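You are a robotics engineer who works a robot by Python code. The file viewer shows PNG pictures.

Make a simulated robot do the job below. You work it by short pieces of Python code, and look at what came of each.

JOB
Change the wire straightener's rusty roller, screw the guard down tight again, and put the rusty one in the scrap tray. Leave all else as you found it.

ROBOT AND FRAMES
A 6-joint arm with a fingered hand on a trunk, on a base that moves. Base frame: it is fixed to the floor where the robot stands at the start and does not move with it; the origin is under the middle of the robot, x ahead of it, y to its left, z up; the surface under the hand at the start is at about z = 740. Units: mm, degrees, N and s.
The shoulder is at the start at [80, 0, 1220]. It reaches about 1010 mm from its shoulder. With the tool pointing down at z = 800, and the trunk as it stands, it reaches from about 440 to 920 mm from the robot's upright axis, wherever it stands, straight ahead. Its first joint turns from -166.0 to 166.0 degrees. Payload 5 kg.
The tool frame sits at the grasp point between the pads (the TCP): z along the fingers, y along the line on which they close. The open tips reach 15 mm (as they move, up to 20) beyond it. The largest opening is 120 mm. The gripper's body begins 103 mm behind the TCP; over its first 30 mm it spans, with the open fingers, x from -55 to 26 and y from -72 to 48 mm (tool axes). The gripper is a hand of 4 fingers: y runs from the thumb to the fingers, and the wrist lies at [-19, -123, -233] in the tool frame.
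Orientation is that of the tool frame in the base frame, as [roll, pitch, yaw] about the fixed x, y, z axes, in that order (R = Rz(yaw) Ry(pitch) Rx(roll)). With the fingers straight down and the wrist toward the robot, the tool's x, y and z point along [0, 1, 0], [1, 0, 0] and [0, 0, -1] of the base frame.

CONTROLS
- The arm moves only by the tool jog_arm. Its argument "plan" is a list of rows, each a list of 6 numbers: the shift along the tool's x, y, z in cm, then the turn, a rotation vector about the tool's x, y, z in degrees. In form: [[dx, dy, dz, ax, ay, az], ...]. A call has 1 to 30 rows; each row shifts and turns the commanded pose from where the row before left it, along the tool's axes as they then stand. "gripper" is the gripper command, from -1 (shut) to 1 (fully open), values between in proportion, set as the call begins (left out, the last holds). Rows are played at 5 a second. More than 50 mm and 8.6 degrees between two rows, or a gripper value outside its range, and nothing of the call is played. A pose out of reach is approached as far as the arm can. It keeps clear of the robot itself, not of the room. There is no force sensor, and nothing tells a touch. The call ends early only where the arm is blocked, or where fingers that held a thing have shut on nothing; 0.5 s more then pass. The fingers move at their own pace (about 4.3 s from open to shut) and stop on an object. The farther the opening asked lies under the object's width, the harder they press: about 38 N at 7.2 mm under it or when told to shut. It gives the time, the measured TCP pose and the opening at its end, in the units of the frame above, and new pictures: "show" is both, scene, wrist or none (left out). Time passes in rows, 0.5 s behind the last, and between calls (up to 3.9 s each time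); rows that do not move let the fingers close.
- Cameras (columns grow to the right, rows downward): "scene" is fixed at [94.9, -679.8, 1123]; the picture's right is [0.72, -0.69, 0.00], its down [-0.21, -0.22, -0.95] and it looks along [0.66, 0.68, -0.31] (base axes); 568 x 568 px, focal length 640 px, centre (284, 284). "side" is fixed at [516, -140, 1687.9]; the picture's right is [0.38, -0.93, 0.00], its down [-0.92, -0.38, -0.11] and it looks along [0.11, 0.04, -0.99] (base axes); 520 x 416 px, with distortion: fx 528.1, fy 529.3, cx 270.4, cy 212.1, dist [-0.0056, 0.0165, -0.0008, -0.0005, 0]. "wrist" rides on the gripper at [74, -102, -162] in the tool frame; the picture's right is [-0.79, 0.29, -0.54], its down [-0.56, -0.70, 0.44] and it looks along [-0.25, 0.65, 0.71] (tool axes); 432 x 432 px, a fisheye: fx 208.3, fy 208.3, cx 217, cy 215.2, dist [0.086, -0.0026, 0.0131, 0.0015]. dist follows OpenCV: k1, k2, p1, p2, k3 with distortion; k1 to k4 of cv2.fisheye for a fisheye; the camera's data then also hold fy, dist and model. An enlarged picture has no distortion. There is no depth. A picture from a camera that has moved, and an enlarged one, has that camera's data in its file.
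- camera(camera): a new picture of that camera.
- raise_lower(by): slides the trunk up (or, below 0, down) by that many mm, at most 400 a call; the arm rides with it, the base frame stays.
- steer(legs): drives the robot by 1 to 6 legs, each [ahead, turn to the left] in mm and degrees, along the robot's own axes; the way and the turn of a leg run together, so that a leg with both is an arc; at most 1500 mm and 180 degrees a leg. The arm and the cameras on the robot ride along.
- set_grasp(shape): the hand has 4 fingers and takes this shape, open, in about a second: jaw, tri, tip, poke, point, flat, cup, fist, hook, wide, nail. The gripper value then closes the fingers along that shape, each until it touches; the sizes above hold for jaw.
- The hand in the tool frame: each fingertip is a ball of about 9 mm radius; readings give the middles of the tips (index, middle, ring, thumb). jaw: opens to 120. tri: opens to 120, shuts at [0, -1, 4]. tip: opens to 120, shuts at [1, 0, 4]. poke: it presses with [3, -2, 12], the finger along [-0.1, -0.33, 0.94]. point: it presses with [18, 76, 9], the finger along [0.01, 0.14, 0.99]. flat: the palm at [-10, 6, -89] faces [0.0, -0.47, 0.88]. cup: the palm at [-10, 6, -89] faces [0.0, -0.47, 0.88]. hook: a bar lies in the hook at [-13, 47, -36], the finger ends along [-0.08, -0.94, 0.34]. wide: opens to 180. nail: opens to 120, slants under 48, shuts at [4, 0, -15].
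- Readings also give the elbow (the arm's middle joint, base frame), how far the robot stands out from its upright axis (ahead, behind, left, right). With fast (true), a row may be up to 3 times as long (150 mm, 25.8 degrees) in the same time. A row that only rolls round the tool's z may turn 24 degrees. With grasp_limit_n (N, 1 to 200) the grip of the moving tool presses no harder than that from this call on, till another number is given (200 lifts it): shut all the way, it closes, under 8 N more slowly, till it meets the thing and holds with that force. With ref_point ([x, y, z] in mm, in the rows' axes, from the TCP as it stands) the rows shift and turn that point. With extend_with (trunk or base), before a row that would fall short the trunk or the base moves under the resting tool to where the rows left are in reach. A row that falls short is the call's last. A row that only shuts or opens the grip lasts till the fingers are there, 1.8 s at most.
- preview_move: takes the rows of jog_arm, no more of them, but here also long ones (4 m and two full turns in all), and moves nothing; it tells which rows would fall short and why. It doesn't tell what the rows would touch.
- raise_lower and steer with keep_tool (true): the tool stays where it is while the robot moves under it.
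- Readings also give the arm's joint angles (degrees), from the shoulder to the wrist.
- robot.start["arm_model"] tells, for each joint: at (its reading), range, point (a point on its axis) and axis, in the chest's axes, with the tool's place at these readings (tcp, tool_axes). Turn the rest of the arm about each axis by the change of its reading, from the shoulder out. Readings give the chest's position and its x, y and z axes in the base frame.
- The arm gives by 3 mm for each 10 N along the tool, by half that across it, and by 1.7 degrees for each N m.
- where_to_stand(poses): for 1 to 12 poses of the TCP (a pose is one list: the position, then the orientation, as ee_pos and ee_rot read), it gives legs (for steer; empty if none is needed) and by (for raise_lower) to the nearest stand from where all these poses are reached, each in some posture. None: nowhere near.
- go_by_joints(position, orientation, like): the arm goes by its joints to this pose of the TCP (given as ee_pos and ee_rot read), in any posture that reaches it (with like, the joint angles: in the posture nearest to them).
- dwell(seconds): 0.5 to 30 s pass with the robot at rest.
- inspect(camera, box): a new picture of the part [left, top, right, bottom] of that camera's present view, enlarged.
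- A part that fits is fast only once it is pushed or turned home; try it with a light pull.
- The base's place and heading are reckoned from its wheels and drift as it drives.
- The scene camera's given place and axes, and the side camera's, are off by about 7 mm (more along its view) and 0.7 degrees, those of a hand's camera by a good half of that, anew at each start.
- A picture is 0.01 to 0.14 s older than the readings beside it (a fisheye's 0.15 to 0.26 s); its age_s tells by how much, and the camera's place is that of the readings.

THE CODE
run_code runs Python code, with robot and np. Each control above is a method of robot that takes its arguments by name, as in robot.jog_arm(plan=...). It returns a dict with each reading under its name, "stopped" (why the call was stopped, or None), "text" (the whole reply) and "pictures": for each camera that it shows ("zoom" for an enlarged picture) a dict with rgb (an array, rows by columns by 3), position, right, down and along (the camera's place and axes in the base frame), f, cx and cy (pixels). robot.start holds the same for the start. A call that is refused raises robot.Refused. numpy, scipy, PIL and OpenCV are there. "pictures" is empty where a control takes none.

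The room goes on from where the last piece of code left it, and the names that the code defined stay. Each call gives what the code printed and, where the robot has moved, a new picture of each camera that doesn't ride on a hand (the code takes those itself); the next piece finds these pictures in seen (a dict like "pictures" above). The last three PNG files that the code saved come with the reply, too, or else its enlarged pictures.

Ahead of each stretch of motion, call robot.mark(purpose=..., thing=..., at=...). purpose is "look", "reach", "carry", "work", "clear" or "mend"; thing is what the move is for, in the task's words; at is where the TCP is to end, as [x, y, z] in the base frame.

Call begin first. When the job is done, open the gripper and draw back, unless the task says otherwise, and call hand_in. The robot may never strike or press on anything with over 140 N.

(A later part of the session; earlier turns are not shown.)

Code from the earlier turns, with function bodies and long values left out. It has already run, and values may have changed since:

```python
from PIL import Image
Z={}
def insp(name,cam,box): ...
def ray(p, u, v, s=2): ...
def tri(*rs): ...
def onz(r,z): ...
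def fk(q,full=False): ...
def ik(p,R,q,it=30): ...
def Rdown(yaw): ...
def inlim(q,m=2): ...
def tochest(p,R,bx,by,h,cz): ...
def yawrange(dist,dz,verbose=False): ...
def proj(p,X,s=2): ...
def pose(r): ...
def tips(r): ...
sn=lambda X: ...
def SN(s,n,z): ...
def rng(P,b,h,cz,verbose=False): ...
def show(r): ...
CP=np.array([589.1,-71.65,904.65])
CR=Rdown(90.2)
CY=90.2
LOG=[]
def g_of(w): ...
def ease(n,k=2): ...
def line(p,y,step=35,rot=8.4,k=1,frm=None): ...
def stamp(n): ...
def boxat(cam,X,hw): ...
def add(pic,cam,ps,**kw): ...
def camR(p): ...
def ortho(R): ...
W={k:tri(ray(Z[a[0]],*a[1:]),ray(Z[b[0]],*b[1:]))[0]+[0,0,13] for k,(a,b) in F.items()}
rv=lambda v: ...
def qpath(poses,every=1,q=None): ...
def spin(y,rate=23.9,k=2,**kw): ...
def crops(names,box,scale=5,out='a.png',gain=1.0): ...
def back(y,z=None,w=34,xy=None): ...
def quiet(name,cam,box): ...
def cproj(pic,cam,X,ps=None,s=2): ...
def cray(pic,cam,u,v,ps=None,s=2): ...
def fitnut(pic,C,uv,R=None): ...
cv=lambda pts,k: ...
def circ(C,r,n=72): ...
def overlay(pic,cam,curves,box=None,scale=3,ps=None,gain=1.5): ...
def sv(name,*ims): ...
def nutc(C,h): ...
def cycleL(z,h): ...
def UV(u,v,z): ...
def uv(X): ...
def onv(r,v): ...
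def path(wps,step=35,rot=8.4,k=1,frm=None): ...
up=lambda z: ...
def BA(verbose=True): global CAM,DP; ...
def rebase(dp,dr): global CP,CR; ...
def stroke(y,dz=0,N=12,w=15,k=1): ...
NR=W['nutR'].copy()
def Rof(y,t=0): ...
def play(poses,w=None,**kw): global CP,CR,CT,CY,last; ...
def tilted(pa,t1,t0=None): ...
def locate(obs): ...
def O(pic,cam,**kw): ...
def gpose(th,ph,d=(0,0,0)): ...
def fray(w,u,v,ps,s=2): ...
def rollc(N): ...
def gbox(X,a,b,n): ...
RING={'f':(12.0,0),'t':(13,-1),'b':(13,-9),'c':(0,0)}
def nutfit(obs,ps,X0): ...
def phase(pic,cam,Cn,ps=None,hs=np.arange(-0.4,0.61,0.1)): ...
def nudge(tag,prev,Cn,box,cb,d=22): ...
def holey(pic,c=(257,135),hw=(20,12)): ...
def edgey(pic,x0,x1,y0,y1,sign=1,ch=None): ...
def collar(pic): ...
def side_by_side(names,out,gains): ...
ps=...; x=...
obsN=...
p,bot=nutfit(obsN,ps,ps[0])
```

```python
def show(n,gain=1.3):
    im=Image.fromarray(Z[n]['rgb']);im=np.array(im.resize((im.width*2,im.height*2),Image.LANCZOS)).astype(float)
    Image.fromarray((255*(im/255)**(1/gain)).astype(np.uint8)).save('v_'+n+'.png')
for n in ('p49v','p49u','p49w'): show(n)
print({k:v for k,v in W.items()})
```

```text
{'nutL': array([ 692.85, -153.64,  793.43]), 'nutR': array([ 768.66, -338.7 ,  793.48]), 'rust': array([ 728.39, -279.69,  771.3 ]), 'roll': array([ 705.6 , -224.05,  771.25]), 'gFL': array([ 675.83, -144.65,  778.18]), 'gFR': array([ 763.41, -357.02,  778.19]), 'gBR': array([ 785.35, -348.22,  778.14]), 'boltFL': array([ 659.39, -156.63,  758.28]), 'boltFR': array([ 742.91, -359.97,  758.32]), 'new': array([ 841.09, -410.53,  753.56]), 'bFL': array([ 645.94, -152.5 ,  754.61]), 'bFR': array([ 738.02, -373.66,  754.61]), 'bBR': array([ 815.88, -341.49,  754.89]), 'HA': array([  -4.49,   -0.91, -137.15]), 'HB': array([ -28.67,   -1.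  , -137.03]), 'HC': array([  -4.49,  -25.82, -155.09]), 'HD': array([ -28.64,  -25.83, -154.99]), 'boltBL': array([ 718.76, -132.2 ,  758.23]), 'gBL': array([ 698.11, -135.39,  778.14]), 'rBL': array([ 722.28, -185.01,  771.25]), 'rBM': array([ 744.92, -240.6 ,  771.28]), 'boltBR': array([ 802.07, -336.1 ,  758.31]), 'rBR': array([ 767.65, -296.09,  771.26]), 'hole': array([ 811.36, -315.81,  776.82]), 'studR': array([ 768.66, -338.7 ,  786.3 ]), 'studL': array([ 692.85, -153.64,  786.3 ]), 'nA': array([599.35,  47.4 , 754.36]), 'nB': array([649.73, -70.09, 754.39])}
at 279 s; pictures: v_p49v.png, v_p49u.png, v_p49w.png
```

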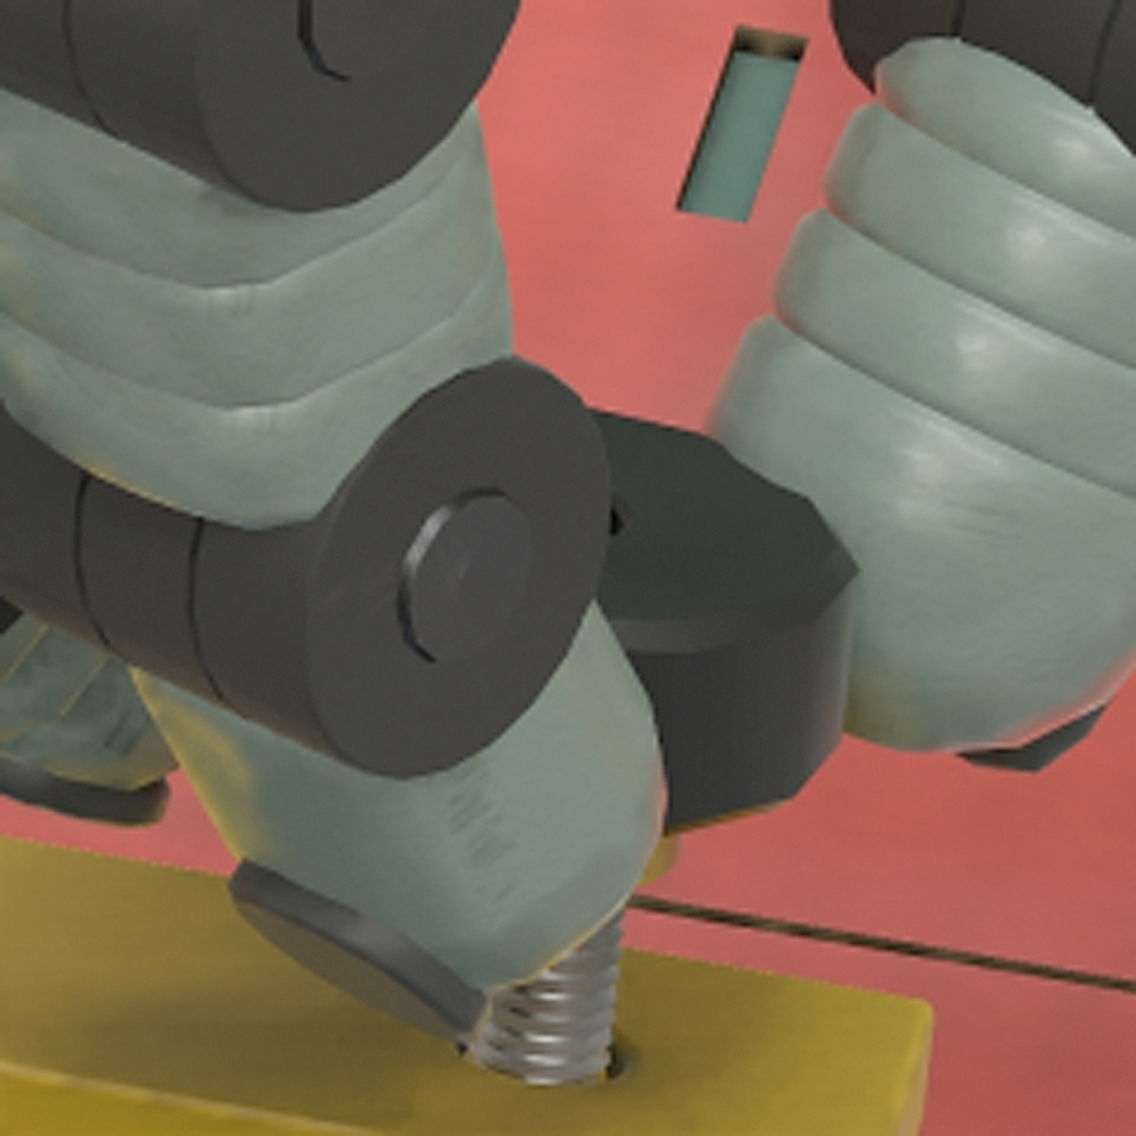

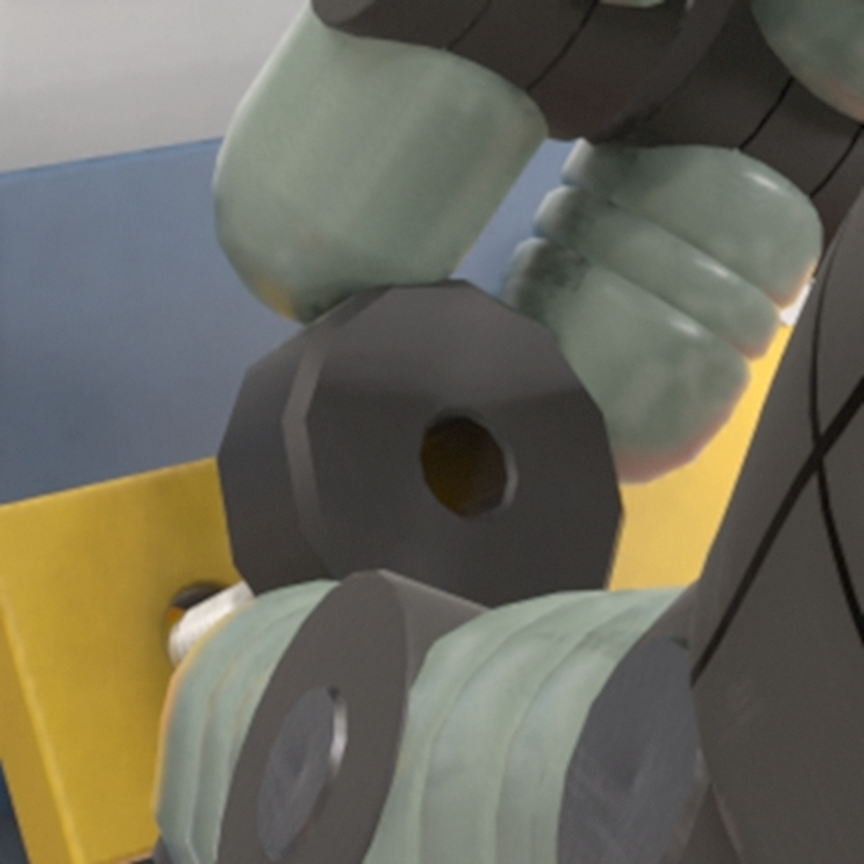

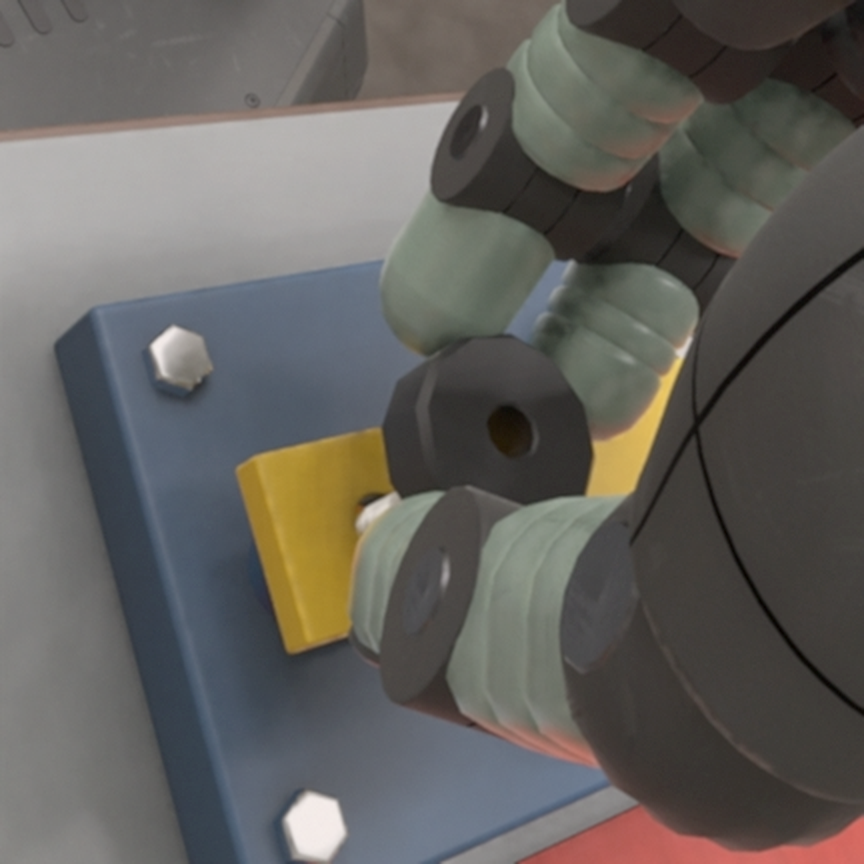

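```python
def zbox(n,cam):
    p=Z[n];return p['f'],p['cx'],p['cy'],p.get('age_s'),np.array(p['position']),np.array(p['along'])
for n,c in (('p49v','scene'),('p49u','wrist'),('p49w','wrist'),('p49h','side'),('p49t','scene')): print(n,zbox(n,c))
print(CAM)
r=robot.camera(camera='wrist');print(r['text'])
insp('p50w','wrist',[150,185,270,305])
insp('p50t','scene',boxat('scene',CP+CR@[-15,-15,-150],30))
insp('p50h','side',boxat('side',CP+CR@[-15,-15,-150],30))
```

```text
p49v (9083.8, -2641.2, -866.2, 0.023, array([  94.9, -679.8, 1123. ]), array([ 0.66,  0.68, -0.31]))
p49u (1611.6, 215.8, -98.2, 0.229, array([ 834.7, -444. ,  966.4]), array([-0.53,  0.46, -0.71]))
p49w (843.9, 246.9, 42.4, 0.229, array([ 834.7, -444. ,  966.4]), array([-0.53,  0.46, -0.71]))
p49h (4566.3, -1432.8, 787.5, 0.015, array([ 516. , -140. , 1687.9]), array([ 0.11,  0.04, -0.99]))
p49t (6055.9, -1770.3, 710.0, 0.023, array([  94.9, -679.8, 1123. ]), array([ 0.66,  0.68, -0.31]))
{'scene': (array([  91.04, -687.08, 1124.32]), array([[ 0.73, -0.2 ,  0.66],
       [-0.69, -0.22,  0.69],
       [ 0.  , -0.96, -0.29]])), 'side': (array([ 509.22, -135.81, 1682.32]), array([[ 0.39, -0.92,  0.11],
       [-0.92, -0.38,  0.04],
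       [ 0.01, -0.12, -0.99]])), 'wrist': (array([  75.5 , -103.35, -161.9 ]), array([[-0.79, -0.56, -0.25],
       [ 0.29, -0.7 ,  0.65],
       [-0.55,  0.44,  0.71]]))}
taken
p50w 699.0 242.0 105.8 (432, 432, 3)
p50t 6055.9 -1779.7 823.6 (568, 568, 3)
p50h 4566.3 -1432.8 787.5 (417, 520, 3)
at 279 s; pictures: p50w.png, p50t.png, p50h.png
```

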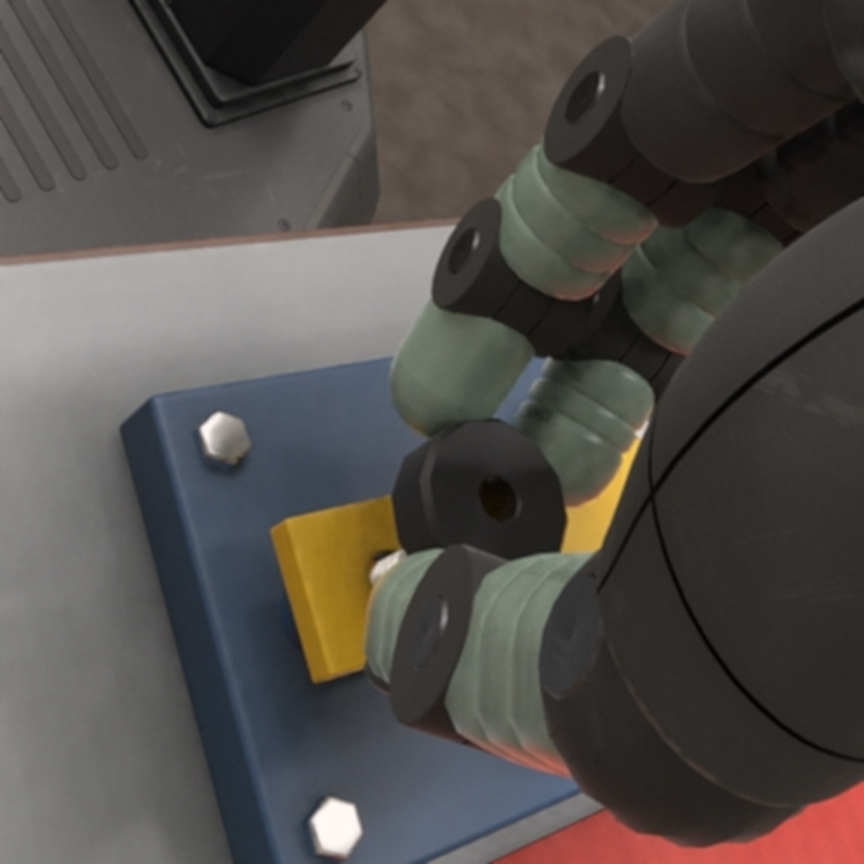

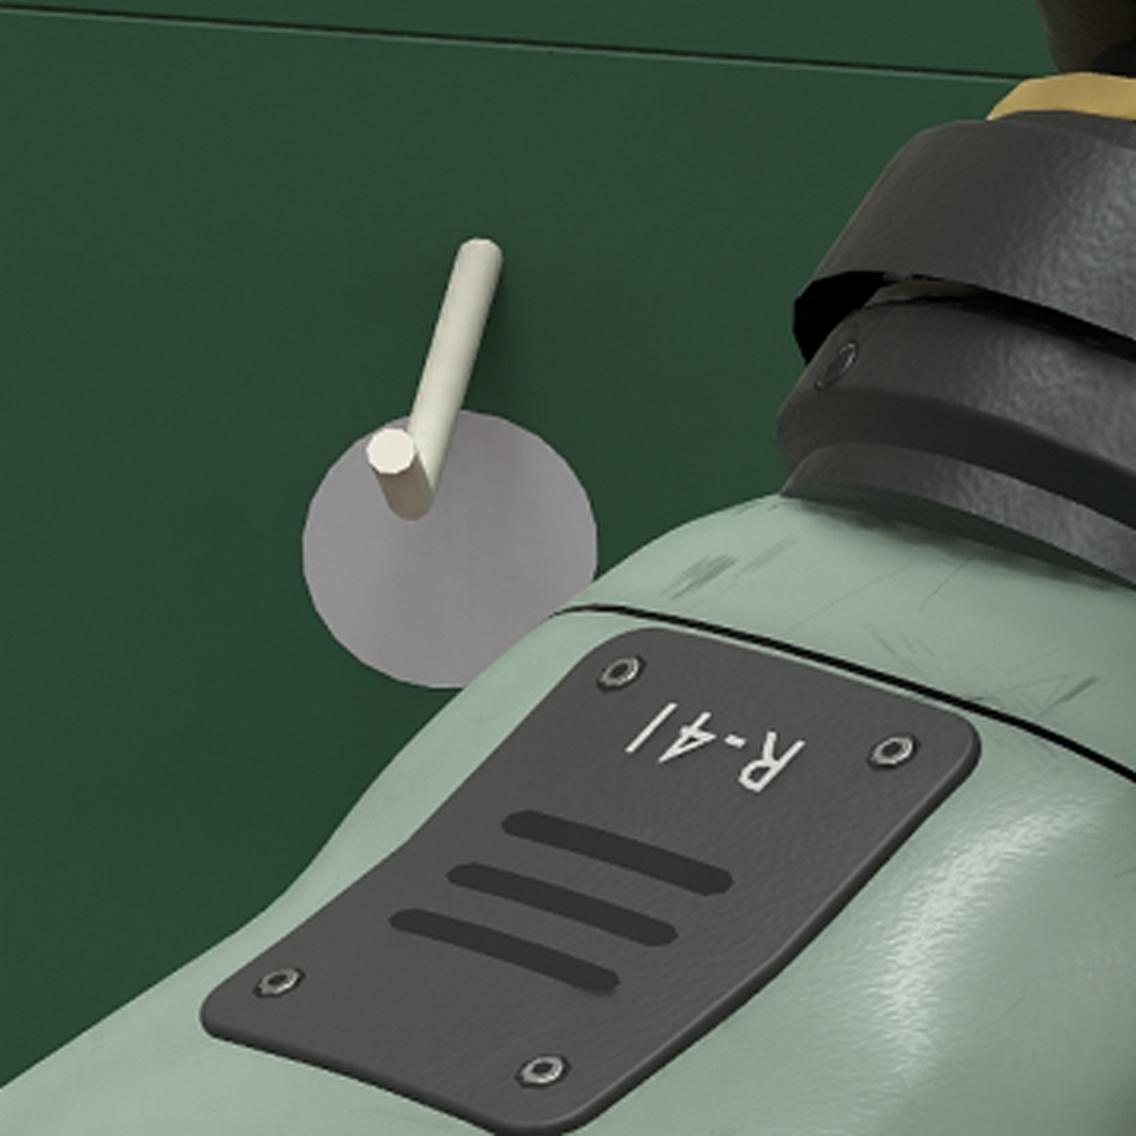

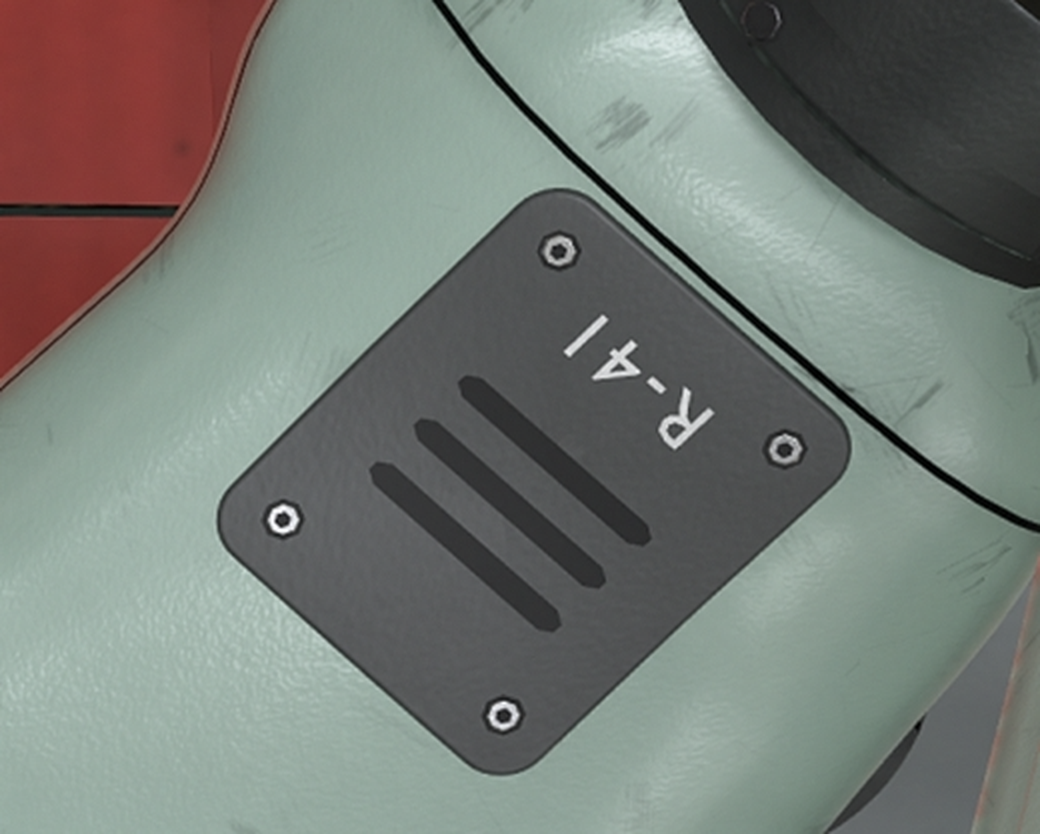

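```python
oh=O('p49h','side',HA=(504,715),HB=(283,519),HC=(786,449),HD=(559,250));ot=O('p49t','scene',HA=(562,842),HB=(298,752),HC=(912,522),HD=(639,443));ow=O('p49w','wrist',boltFR=(181,356),boltBR=(316,826),gFR=(252,459),gBR=(303,645),bFR=(95,307))
for nm,o in (('side+scene',oh+ot),('side+wrist',oh+ow),('scene+wrist',ot+ow),('all',oh+ot+ow)):
    print('==',nm);x,ps=locate(o)
    p,bot=nutfit(obsN,ps,ps[0]);print(bot-W['studR'])
x,ps=locate(oh+ot)
p,bot=nutfit([o for o in obsN if o[1]=='wrist'],ps,ps[0]);print('wrist only',bot-W['studR'])
p,bot=nutfit([o for o in obsN if o[1]=='scene'],ps,ps[0]);print('scene only',bot-W['studR'])
print(last['fingertips'])
print(cproj('p49v','scene',[W['studR'],W['studR']-[0,0,8],W['gBR']]))
```

```text
== side+scene
   HA 0.0   HB 0.05   HC 0.1   HD 0.03   HA 0.16   HB 0.1   HC 0.04   HD 0.08
offset [-3.3  -1.27 -1.7   0.09  0.23 -0.27] reading [-2.96 -0.3  -1.2   0.01  0.32 -0.3 ]
fit [ 765.37 -338.49  804.1    -0.84   -0.2    -2.16] res [0.4  0.44 0.53 0.43 0.54 0.37 0.16 0.35 0.15 0.18 0.18 0.52 0.17 0.27 0.19 0.25]
[-3.24 -0.01  2.8 ]
== side+wrist
   HA 0.11   HB 0.11   HC 0.1   HD 0.09   boltFR 0.79   boltBR 0.54   gFR 0.82   gBR 0.85   bFR 0.9
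offset [-4.35 -0.03  0.99  0.27  0.24 -0.25] reading [-2.96 -0.3  -1.2   0.01  0.32 -0.3 ]
fit [ 764.68 -338.51  806.45    6.57    2.68   -3.88] res [0.16 0.33 1.34 1.42 1.23 0.95 1.09 0.4  0.14 0.24 1.72 1.77 0.91 0.49 1.17 1.02]
[-4.68  1.91  5.26]
== scene+wrist
   HA 0.53   HB 0.49   HC 0.06   HD 0.1   boltFR 0.95   boltBR 0.02   gFR 1.24   gBR 1.38   bFR 0.88
offset [-4.79  0.5  -1.41  0.78  0.65 -0.27] reading [-2.96 -0.3  -1.2   0.01  0.32 -0.3 ]
fit [ 764.77 -338.44  805.62    3.26    1.8    26.82] res [0.11 0.18 1.05 0.77 0.67 0.79 0.64 0.45 0.11 0.23 1.   0.97 0.74 0.53 0.89 0.51]
[-4.36  1.11  4.35]
== all
   HA 0.15   HB 0.07   HC 0.06   HD 0.07   HA 0.54   HB 0.48   HC 0.02   HD 0.1   boltFR 0.94   boltBR 0.03   gFR 1.23   gBR 1.37   bFR 0.89
offset [-4.72  0.52 -1.41  0.76  0.73 -0.25] reading [-2.96 -0.3  -1.2   0.01  0.32 -0.3 ]
fit [ 764.83 -338.41  805.59    3.27    1.84   -3.18] res [0.11 0.18 1.05 0.77 0.68 0.79 0.64 0.45 0.11 0.23 1.   0.98 0.74 0.52 0.89 0.51]
[-4.31  1.15  4.32]
   HA 0.0   HB 0.05   HC 0.1   HD 0.03   HA 0.16   HB 0.1   HC 0.04   HD 0.08
offset [-3.3  -1.27 -1.7   0.09  0.23 -0.27] reading [-2.96 -0.3  -1.2   0.01  0.32 -0.3 ]
fit [ 764.24 -337.1   801.51    1.26   -0.47   -2.82] res [0.22 0.06 0.26 0.17 0.18 0.12 0.17 0.11 0.18]
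wrist only [-4.3   1.94  0.21]
fit [ 793.56 -324.34  791.16    1.15    0.64   -1.88] res [0.23 0.33 0.3  0.32 0.15 0.32 0.14]
scene only [ 24.74  14.66 -10.14]
[[11.7, 15.8, 3.9], [-10.4, 16.9, 4.3], [-32.1, -5.1, -77.2], [0.2, -20.1, 4.1]]
[[ 553.81  871.56]
 [ 535.63 1039.92]
 [ 931.3   999.23]]
at 279 s; pictures: none, as the robot has not moved
```

```python
robot.mark(purpose='carry',thing='right thumb nut of the guard',at=[768.7,-338.7,797.0])
P=CP+[3.4,0.1,-0.6]
play([((CP+P)/2,CY),(P,CY)])
insp('p51v','scene',[470,345,510,385])
insp('p51t','scene',boxat('scene',CP+CR@[-15,-15,-140],30))
insp('p51h','side',boxat('side',CP+CR@[-15,-15,-150],30))
quiet('p51w','wrist',[156,205,256,305]);quiet('p51u','wrist',[189,228,243,282])
```

```text
t 280.2 cmd [ 772.06 -338.6   804.9 ] 250 err [-0.66 -0.2  -1.4 ] [-0.06  0.13 -0.3 ] open 19.5 tips [[11.7, 15.8, 3.9], [-10.4, 16.9, 4.3], [0.2, -20.1, 4.1]] q [-53.3, 40.9, 0.0, 29.6, 13.2, -105.3, -158.9] cz 1468.8
p51v 9083.8 -2641.2 -866.2 (568, 568, 3)
p51t 6055.9 -1779.7 747.9 (568, 568, 3)
p51h 4566.3 -1441.5 804.1 (417, 520, 3)
at 280 s; pictures: scene, side, p51v.png, p51t.png, p51h.png
```

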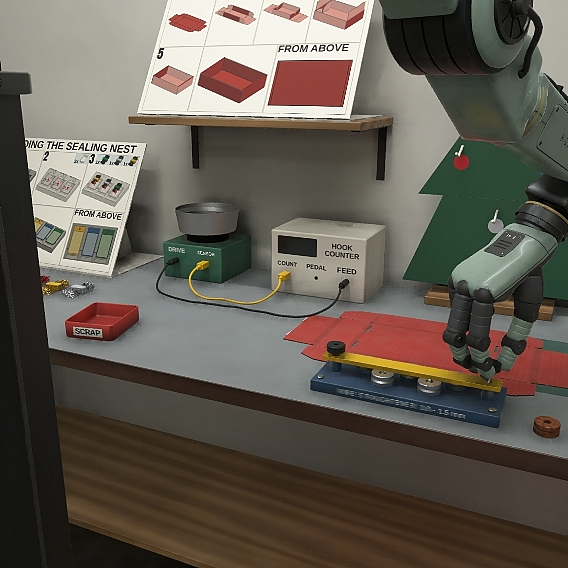

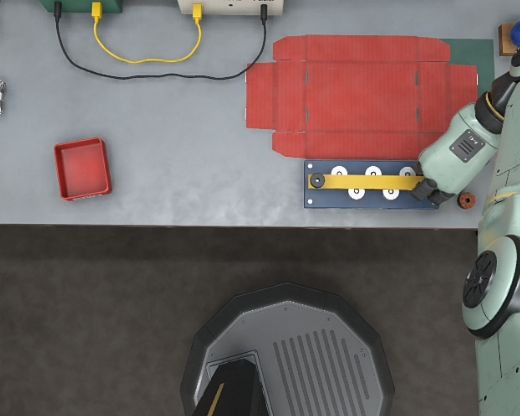

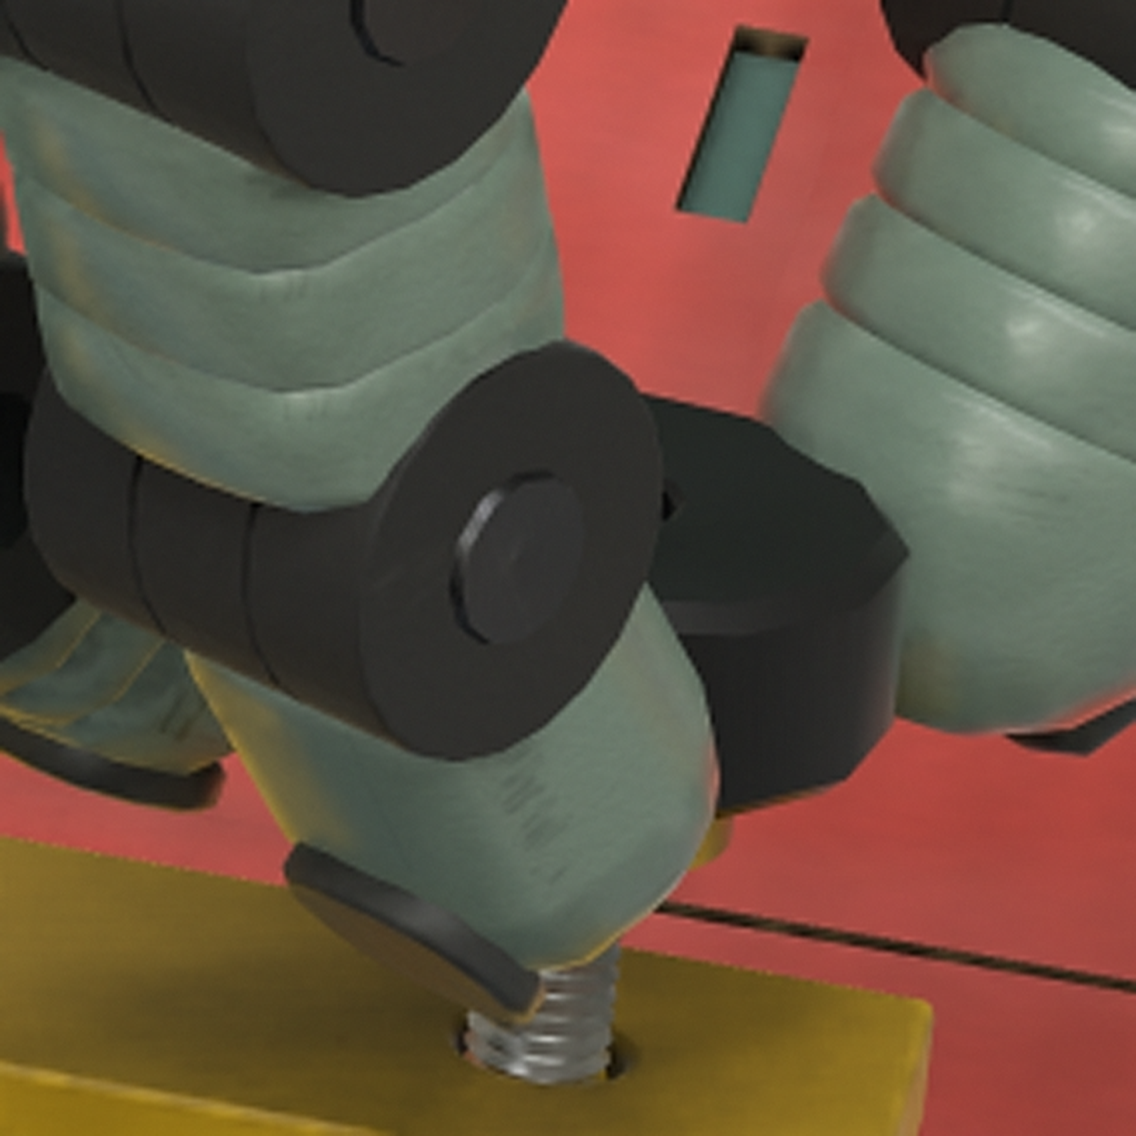

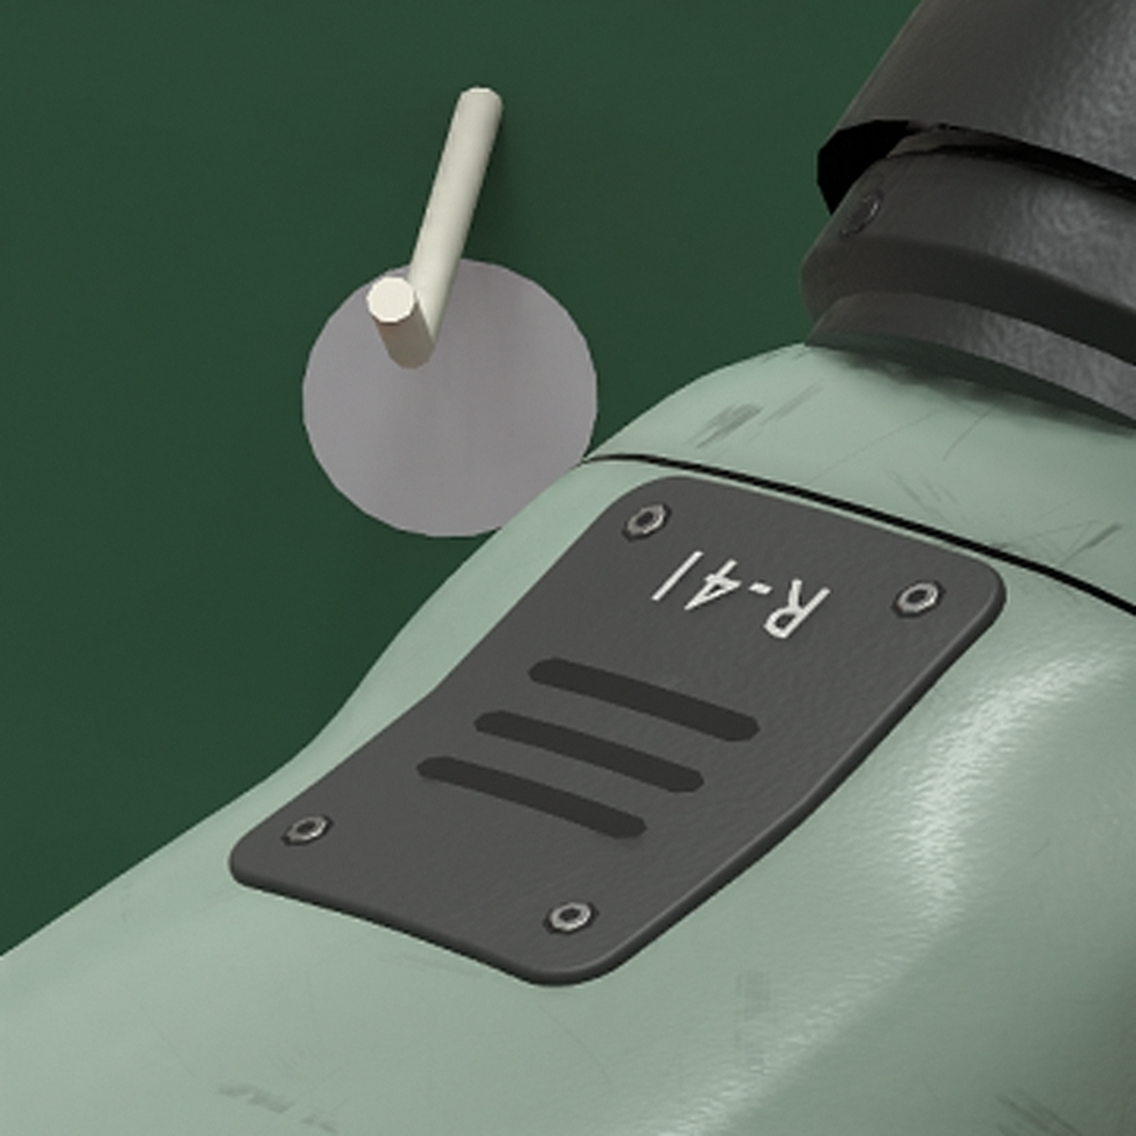

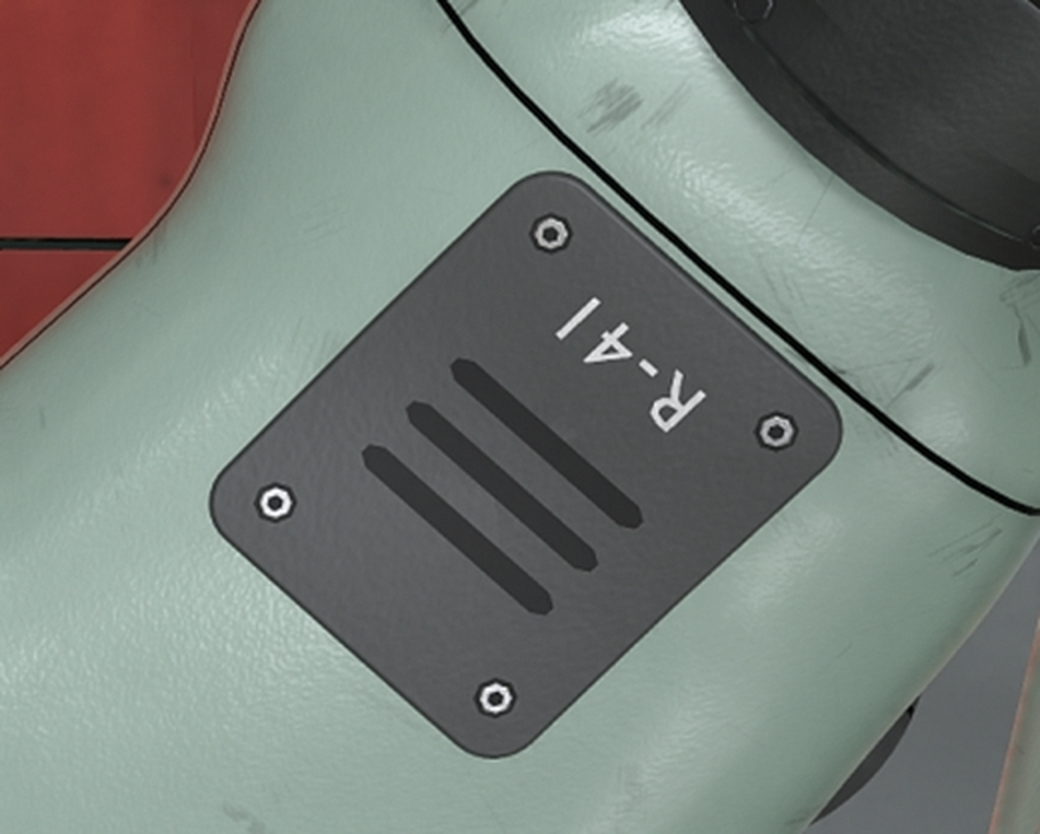

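```python
oh=O('p51h','side',HA=(495,698),HB=(275,502),HC=(776,431),HD=(550,233));ot=O('p51t','scene',HA=(570,916),HB=(306,829),HC=(918,597),HD=(645,520))
x,ps=locate(oh+ot)
o2=[('p51v',c,k,u+51,v-18) if c=='scene' else (pc,c,k,u,v) for pc,c,k,u,v in obsN]
p,bot=nutfit(o2,ps,ps[0]);print(bot-W['studR'],ps[0]-NR)
print(cproj('p51w','wrist',[W[k] for k in ('boltFR','boltBR','gFR','gBR','bFR')],ps))
show('p51w');show('p51u')
```

```text
HA 0.03   HB 0.04   HC 0.06   HD 0.03   HA 0.08   HB 0.02   HC 0.01   HD 0.07
offset [-1.65 -0.99 -1.98 -0.    0.04 -0.27] reading [-0.66 -0.2  -1.4  -0.06  0.13 -0.3 ]
fit [ 770.44 -338.15  803.26   -0.79   -0.4    -2.22] res [0.38 0.44 0.52 0.42 0.5  0.37 0.18 0.36 0.16 0.16 0.16 0.49 0.17 0.27 0.18 0.24]
[1.88 0.34 1.97] [ 1.75 -0.89  9.43]
[[244.08 306.02]
 [371.33 766.69]
 [316.98 405.39]
 [368.67 588.84]
 [147.15 261.2 ]]
at 280 s; pictures: v_p51w.png, v_p51u.png
```

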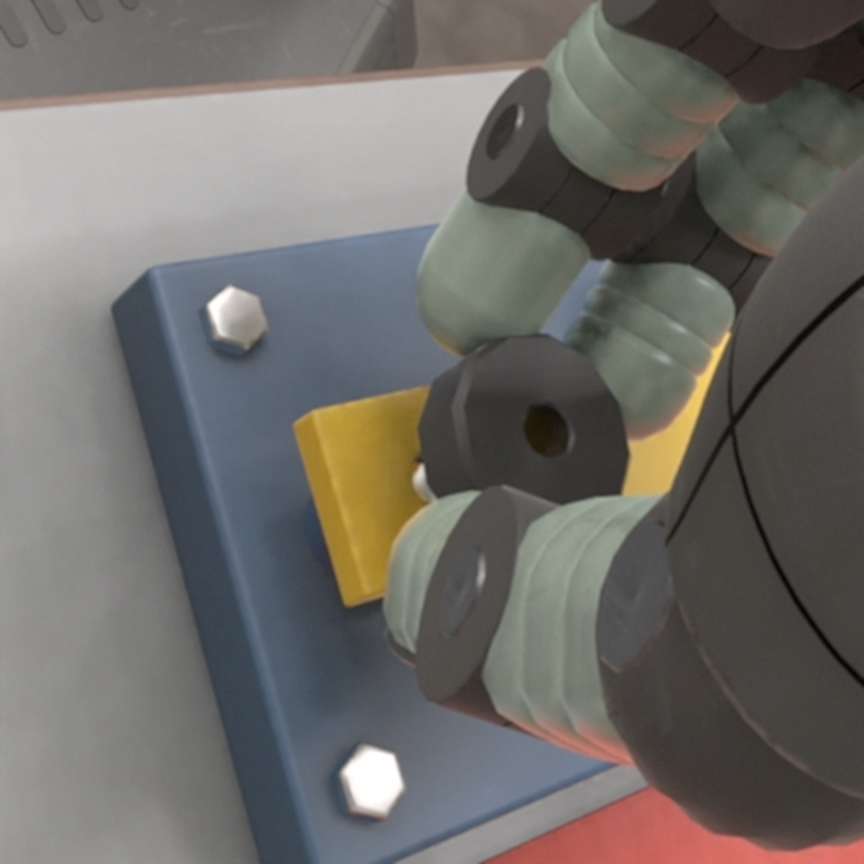

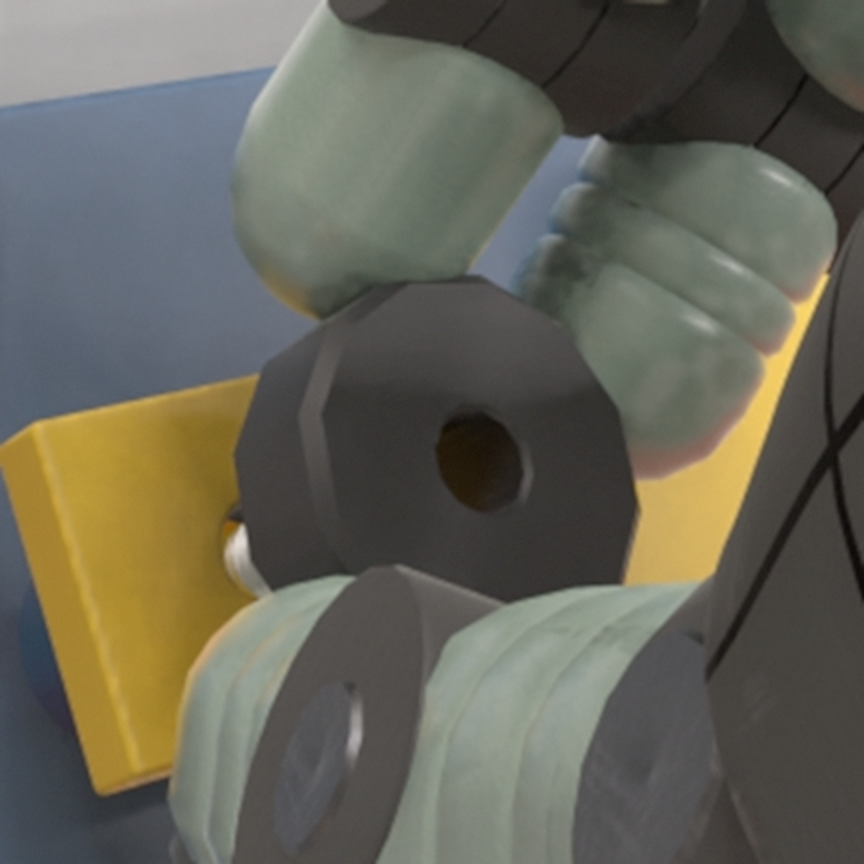

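```python
def poly(C,r,ph): 
    a=np.radians(ph+30*np.arange(13));return C+np.c_[r*np.cos(a),r*np.sin(a),np.zeros(13)]
def nutp(C,ph): return [poly(C,12,ph),poly(C-[0,0,1],13,ph),poly(C-[0,0,9],13,ph),circ(C-[0,0,15.1],7),circ(C,3.3)]
stud=[circ(W['studR'],3),circ(W['studR']-[0,0,8],3)]
C=np.array([770.0,-338.6,803.0])
a=overlay('p51v','scene',nutp(C,-2.2)+stud,(130,170,480,568),3);Image.fromarray(a).save('o1.png')
ow=O('p51w','wrist',boltFR=(237,318),boltBR=(373,781),bFR=(151,268))
x2,ps2=locate(oh+ow)
Ch=ps2[0]+[0.2,0.95,0.7];print(Ch)
b=overlay('p51u','wrist',nutp(Ch,-2.8)+stud,(0,100,340,432),3,ps=ps2);Image.fromarray(b).save('o2.png')
print(phase('scR','scene',NR))
c=overlay('scR','scene',nutc(NR,0)+[circ(W['boltFR'],4.5),circ(W['boltBR'],4.5)],(150,60,450,480),3);Image.fromarray(c).save('o3.png')
```

```text
HA 0.07   HB 0.15   HC 0.04   HD 0.02   boltFR 0.86   boltBR 0.53   bFR 0.85
offset [-2.61 -1.17 -1.43 -0.11  0.33 -0.28] reading [-0.66 -0.2  -1.4  -0.06  0.13 -0.3 ]
[ 769.65 -338.82  804.17]
phase 22 h -0.20 dx 0.0
at 280 s; pictures: o1.png, o2.png, o3.png
```

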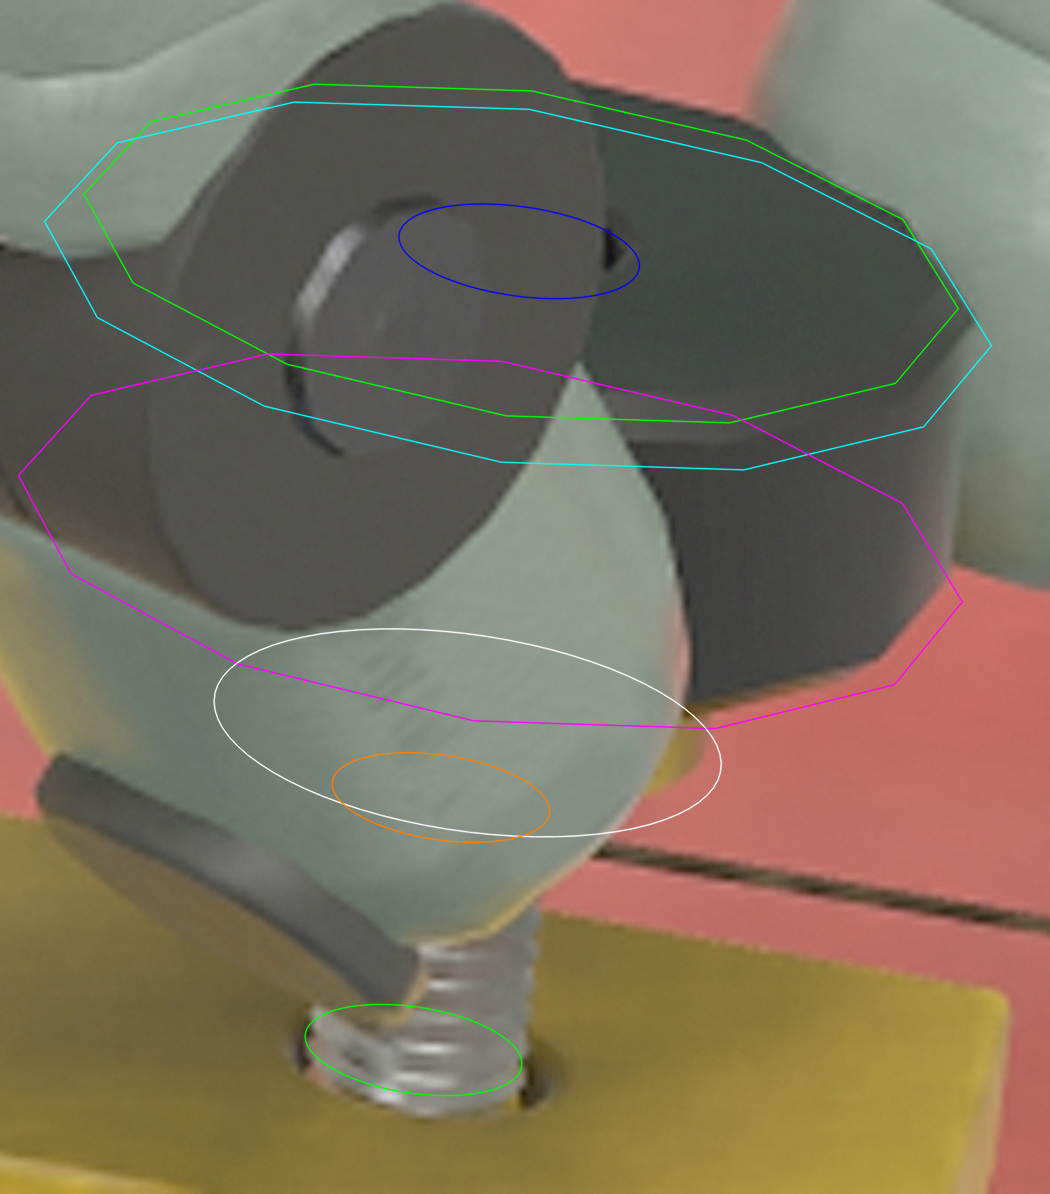

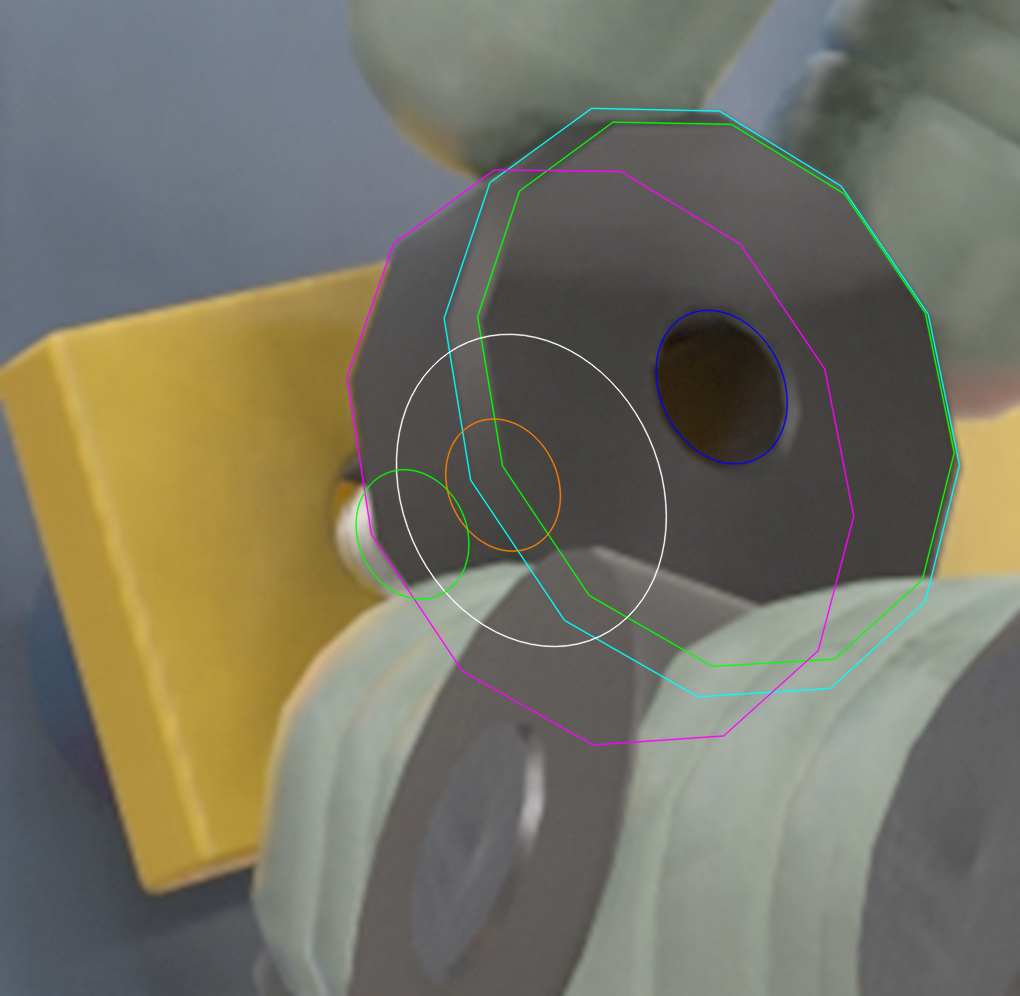

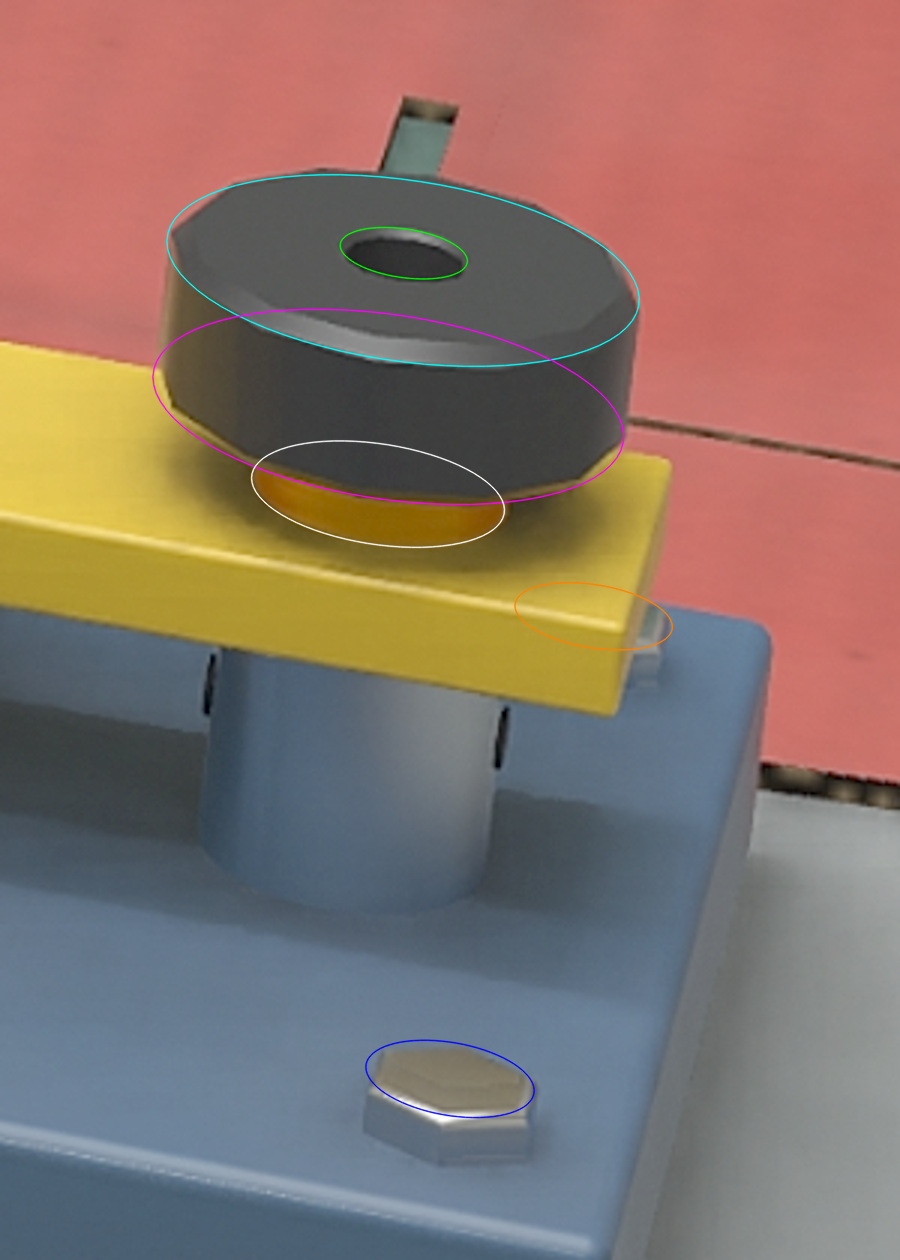

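```python
P0=CP.copy();P=CP+[-0.8,-0.3,-7.2]
play([(P0+[-0.6,-0.2,-1.0],CY),(P0+[-0.8,-0.3,-2.5],CY),(P0+[-0.8,-0.3,-4.2],CY),(P0+[-0.8,-0.3,-5.9],CY),(P,CY)])
insp('p52v','scene',[470,345,510,385])
insp('p52t','scene',boxat('scene',CP+CR@[-15,-15,-140],30))
insp('p52h','side',boxat('side',CP+CR@[-15,-15,-150],30))
quiet('p52w','wrist',[156,205,256,305]);quiet('p52u','wrist',[189,228,243,282])
```

```text
t 281.5 cmd [ 771.26 -338.9   797.7 ] 250 err [-2.16 -2.2  -0.8 ] [-0.12  0.26  0.1 ] open 19.8 tips [[11.7, 15.8, 3.9], [-10.9, 17.5, 3.8], [0.2, -20.1, 4.1]] q [-53.3, 41.9, 0.0, 26.4, 12.8, -103.3, -159.8] cz 1468.7
p52v 9083.8 -2641.2 -866.2 (568, 568, 3)
p52t 6055.9 -1779.7 691.1 (568, 568, 3)
p52h 4566.3 -1424.2 796.2 (417, 520, 3)
at 282 s; pictures: scene, side, p52v.png, p52t.png, p52h.png
```

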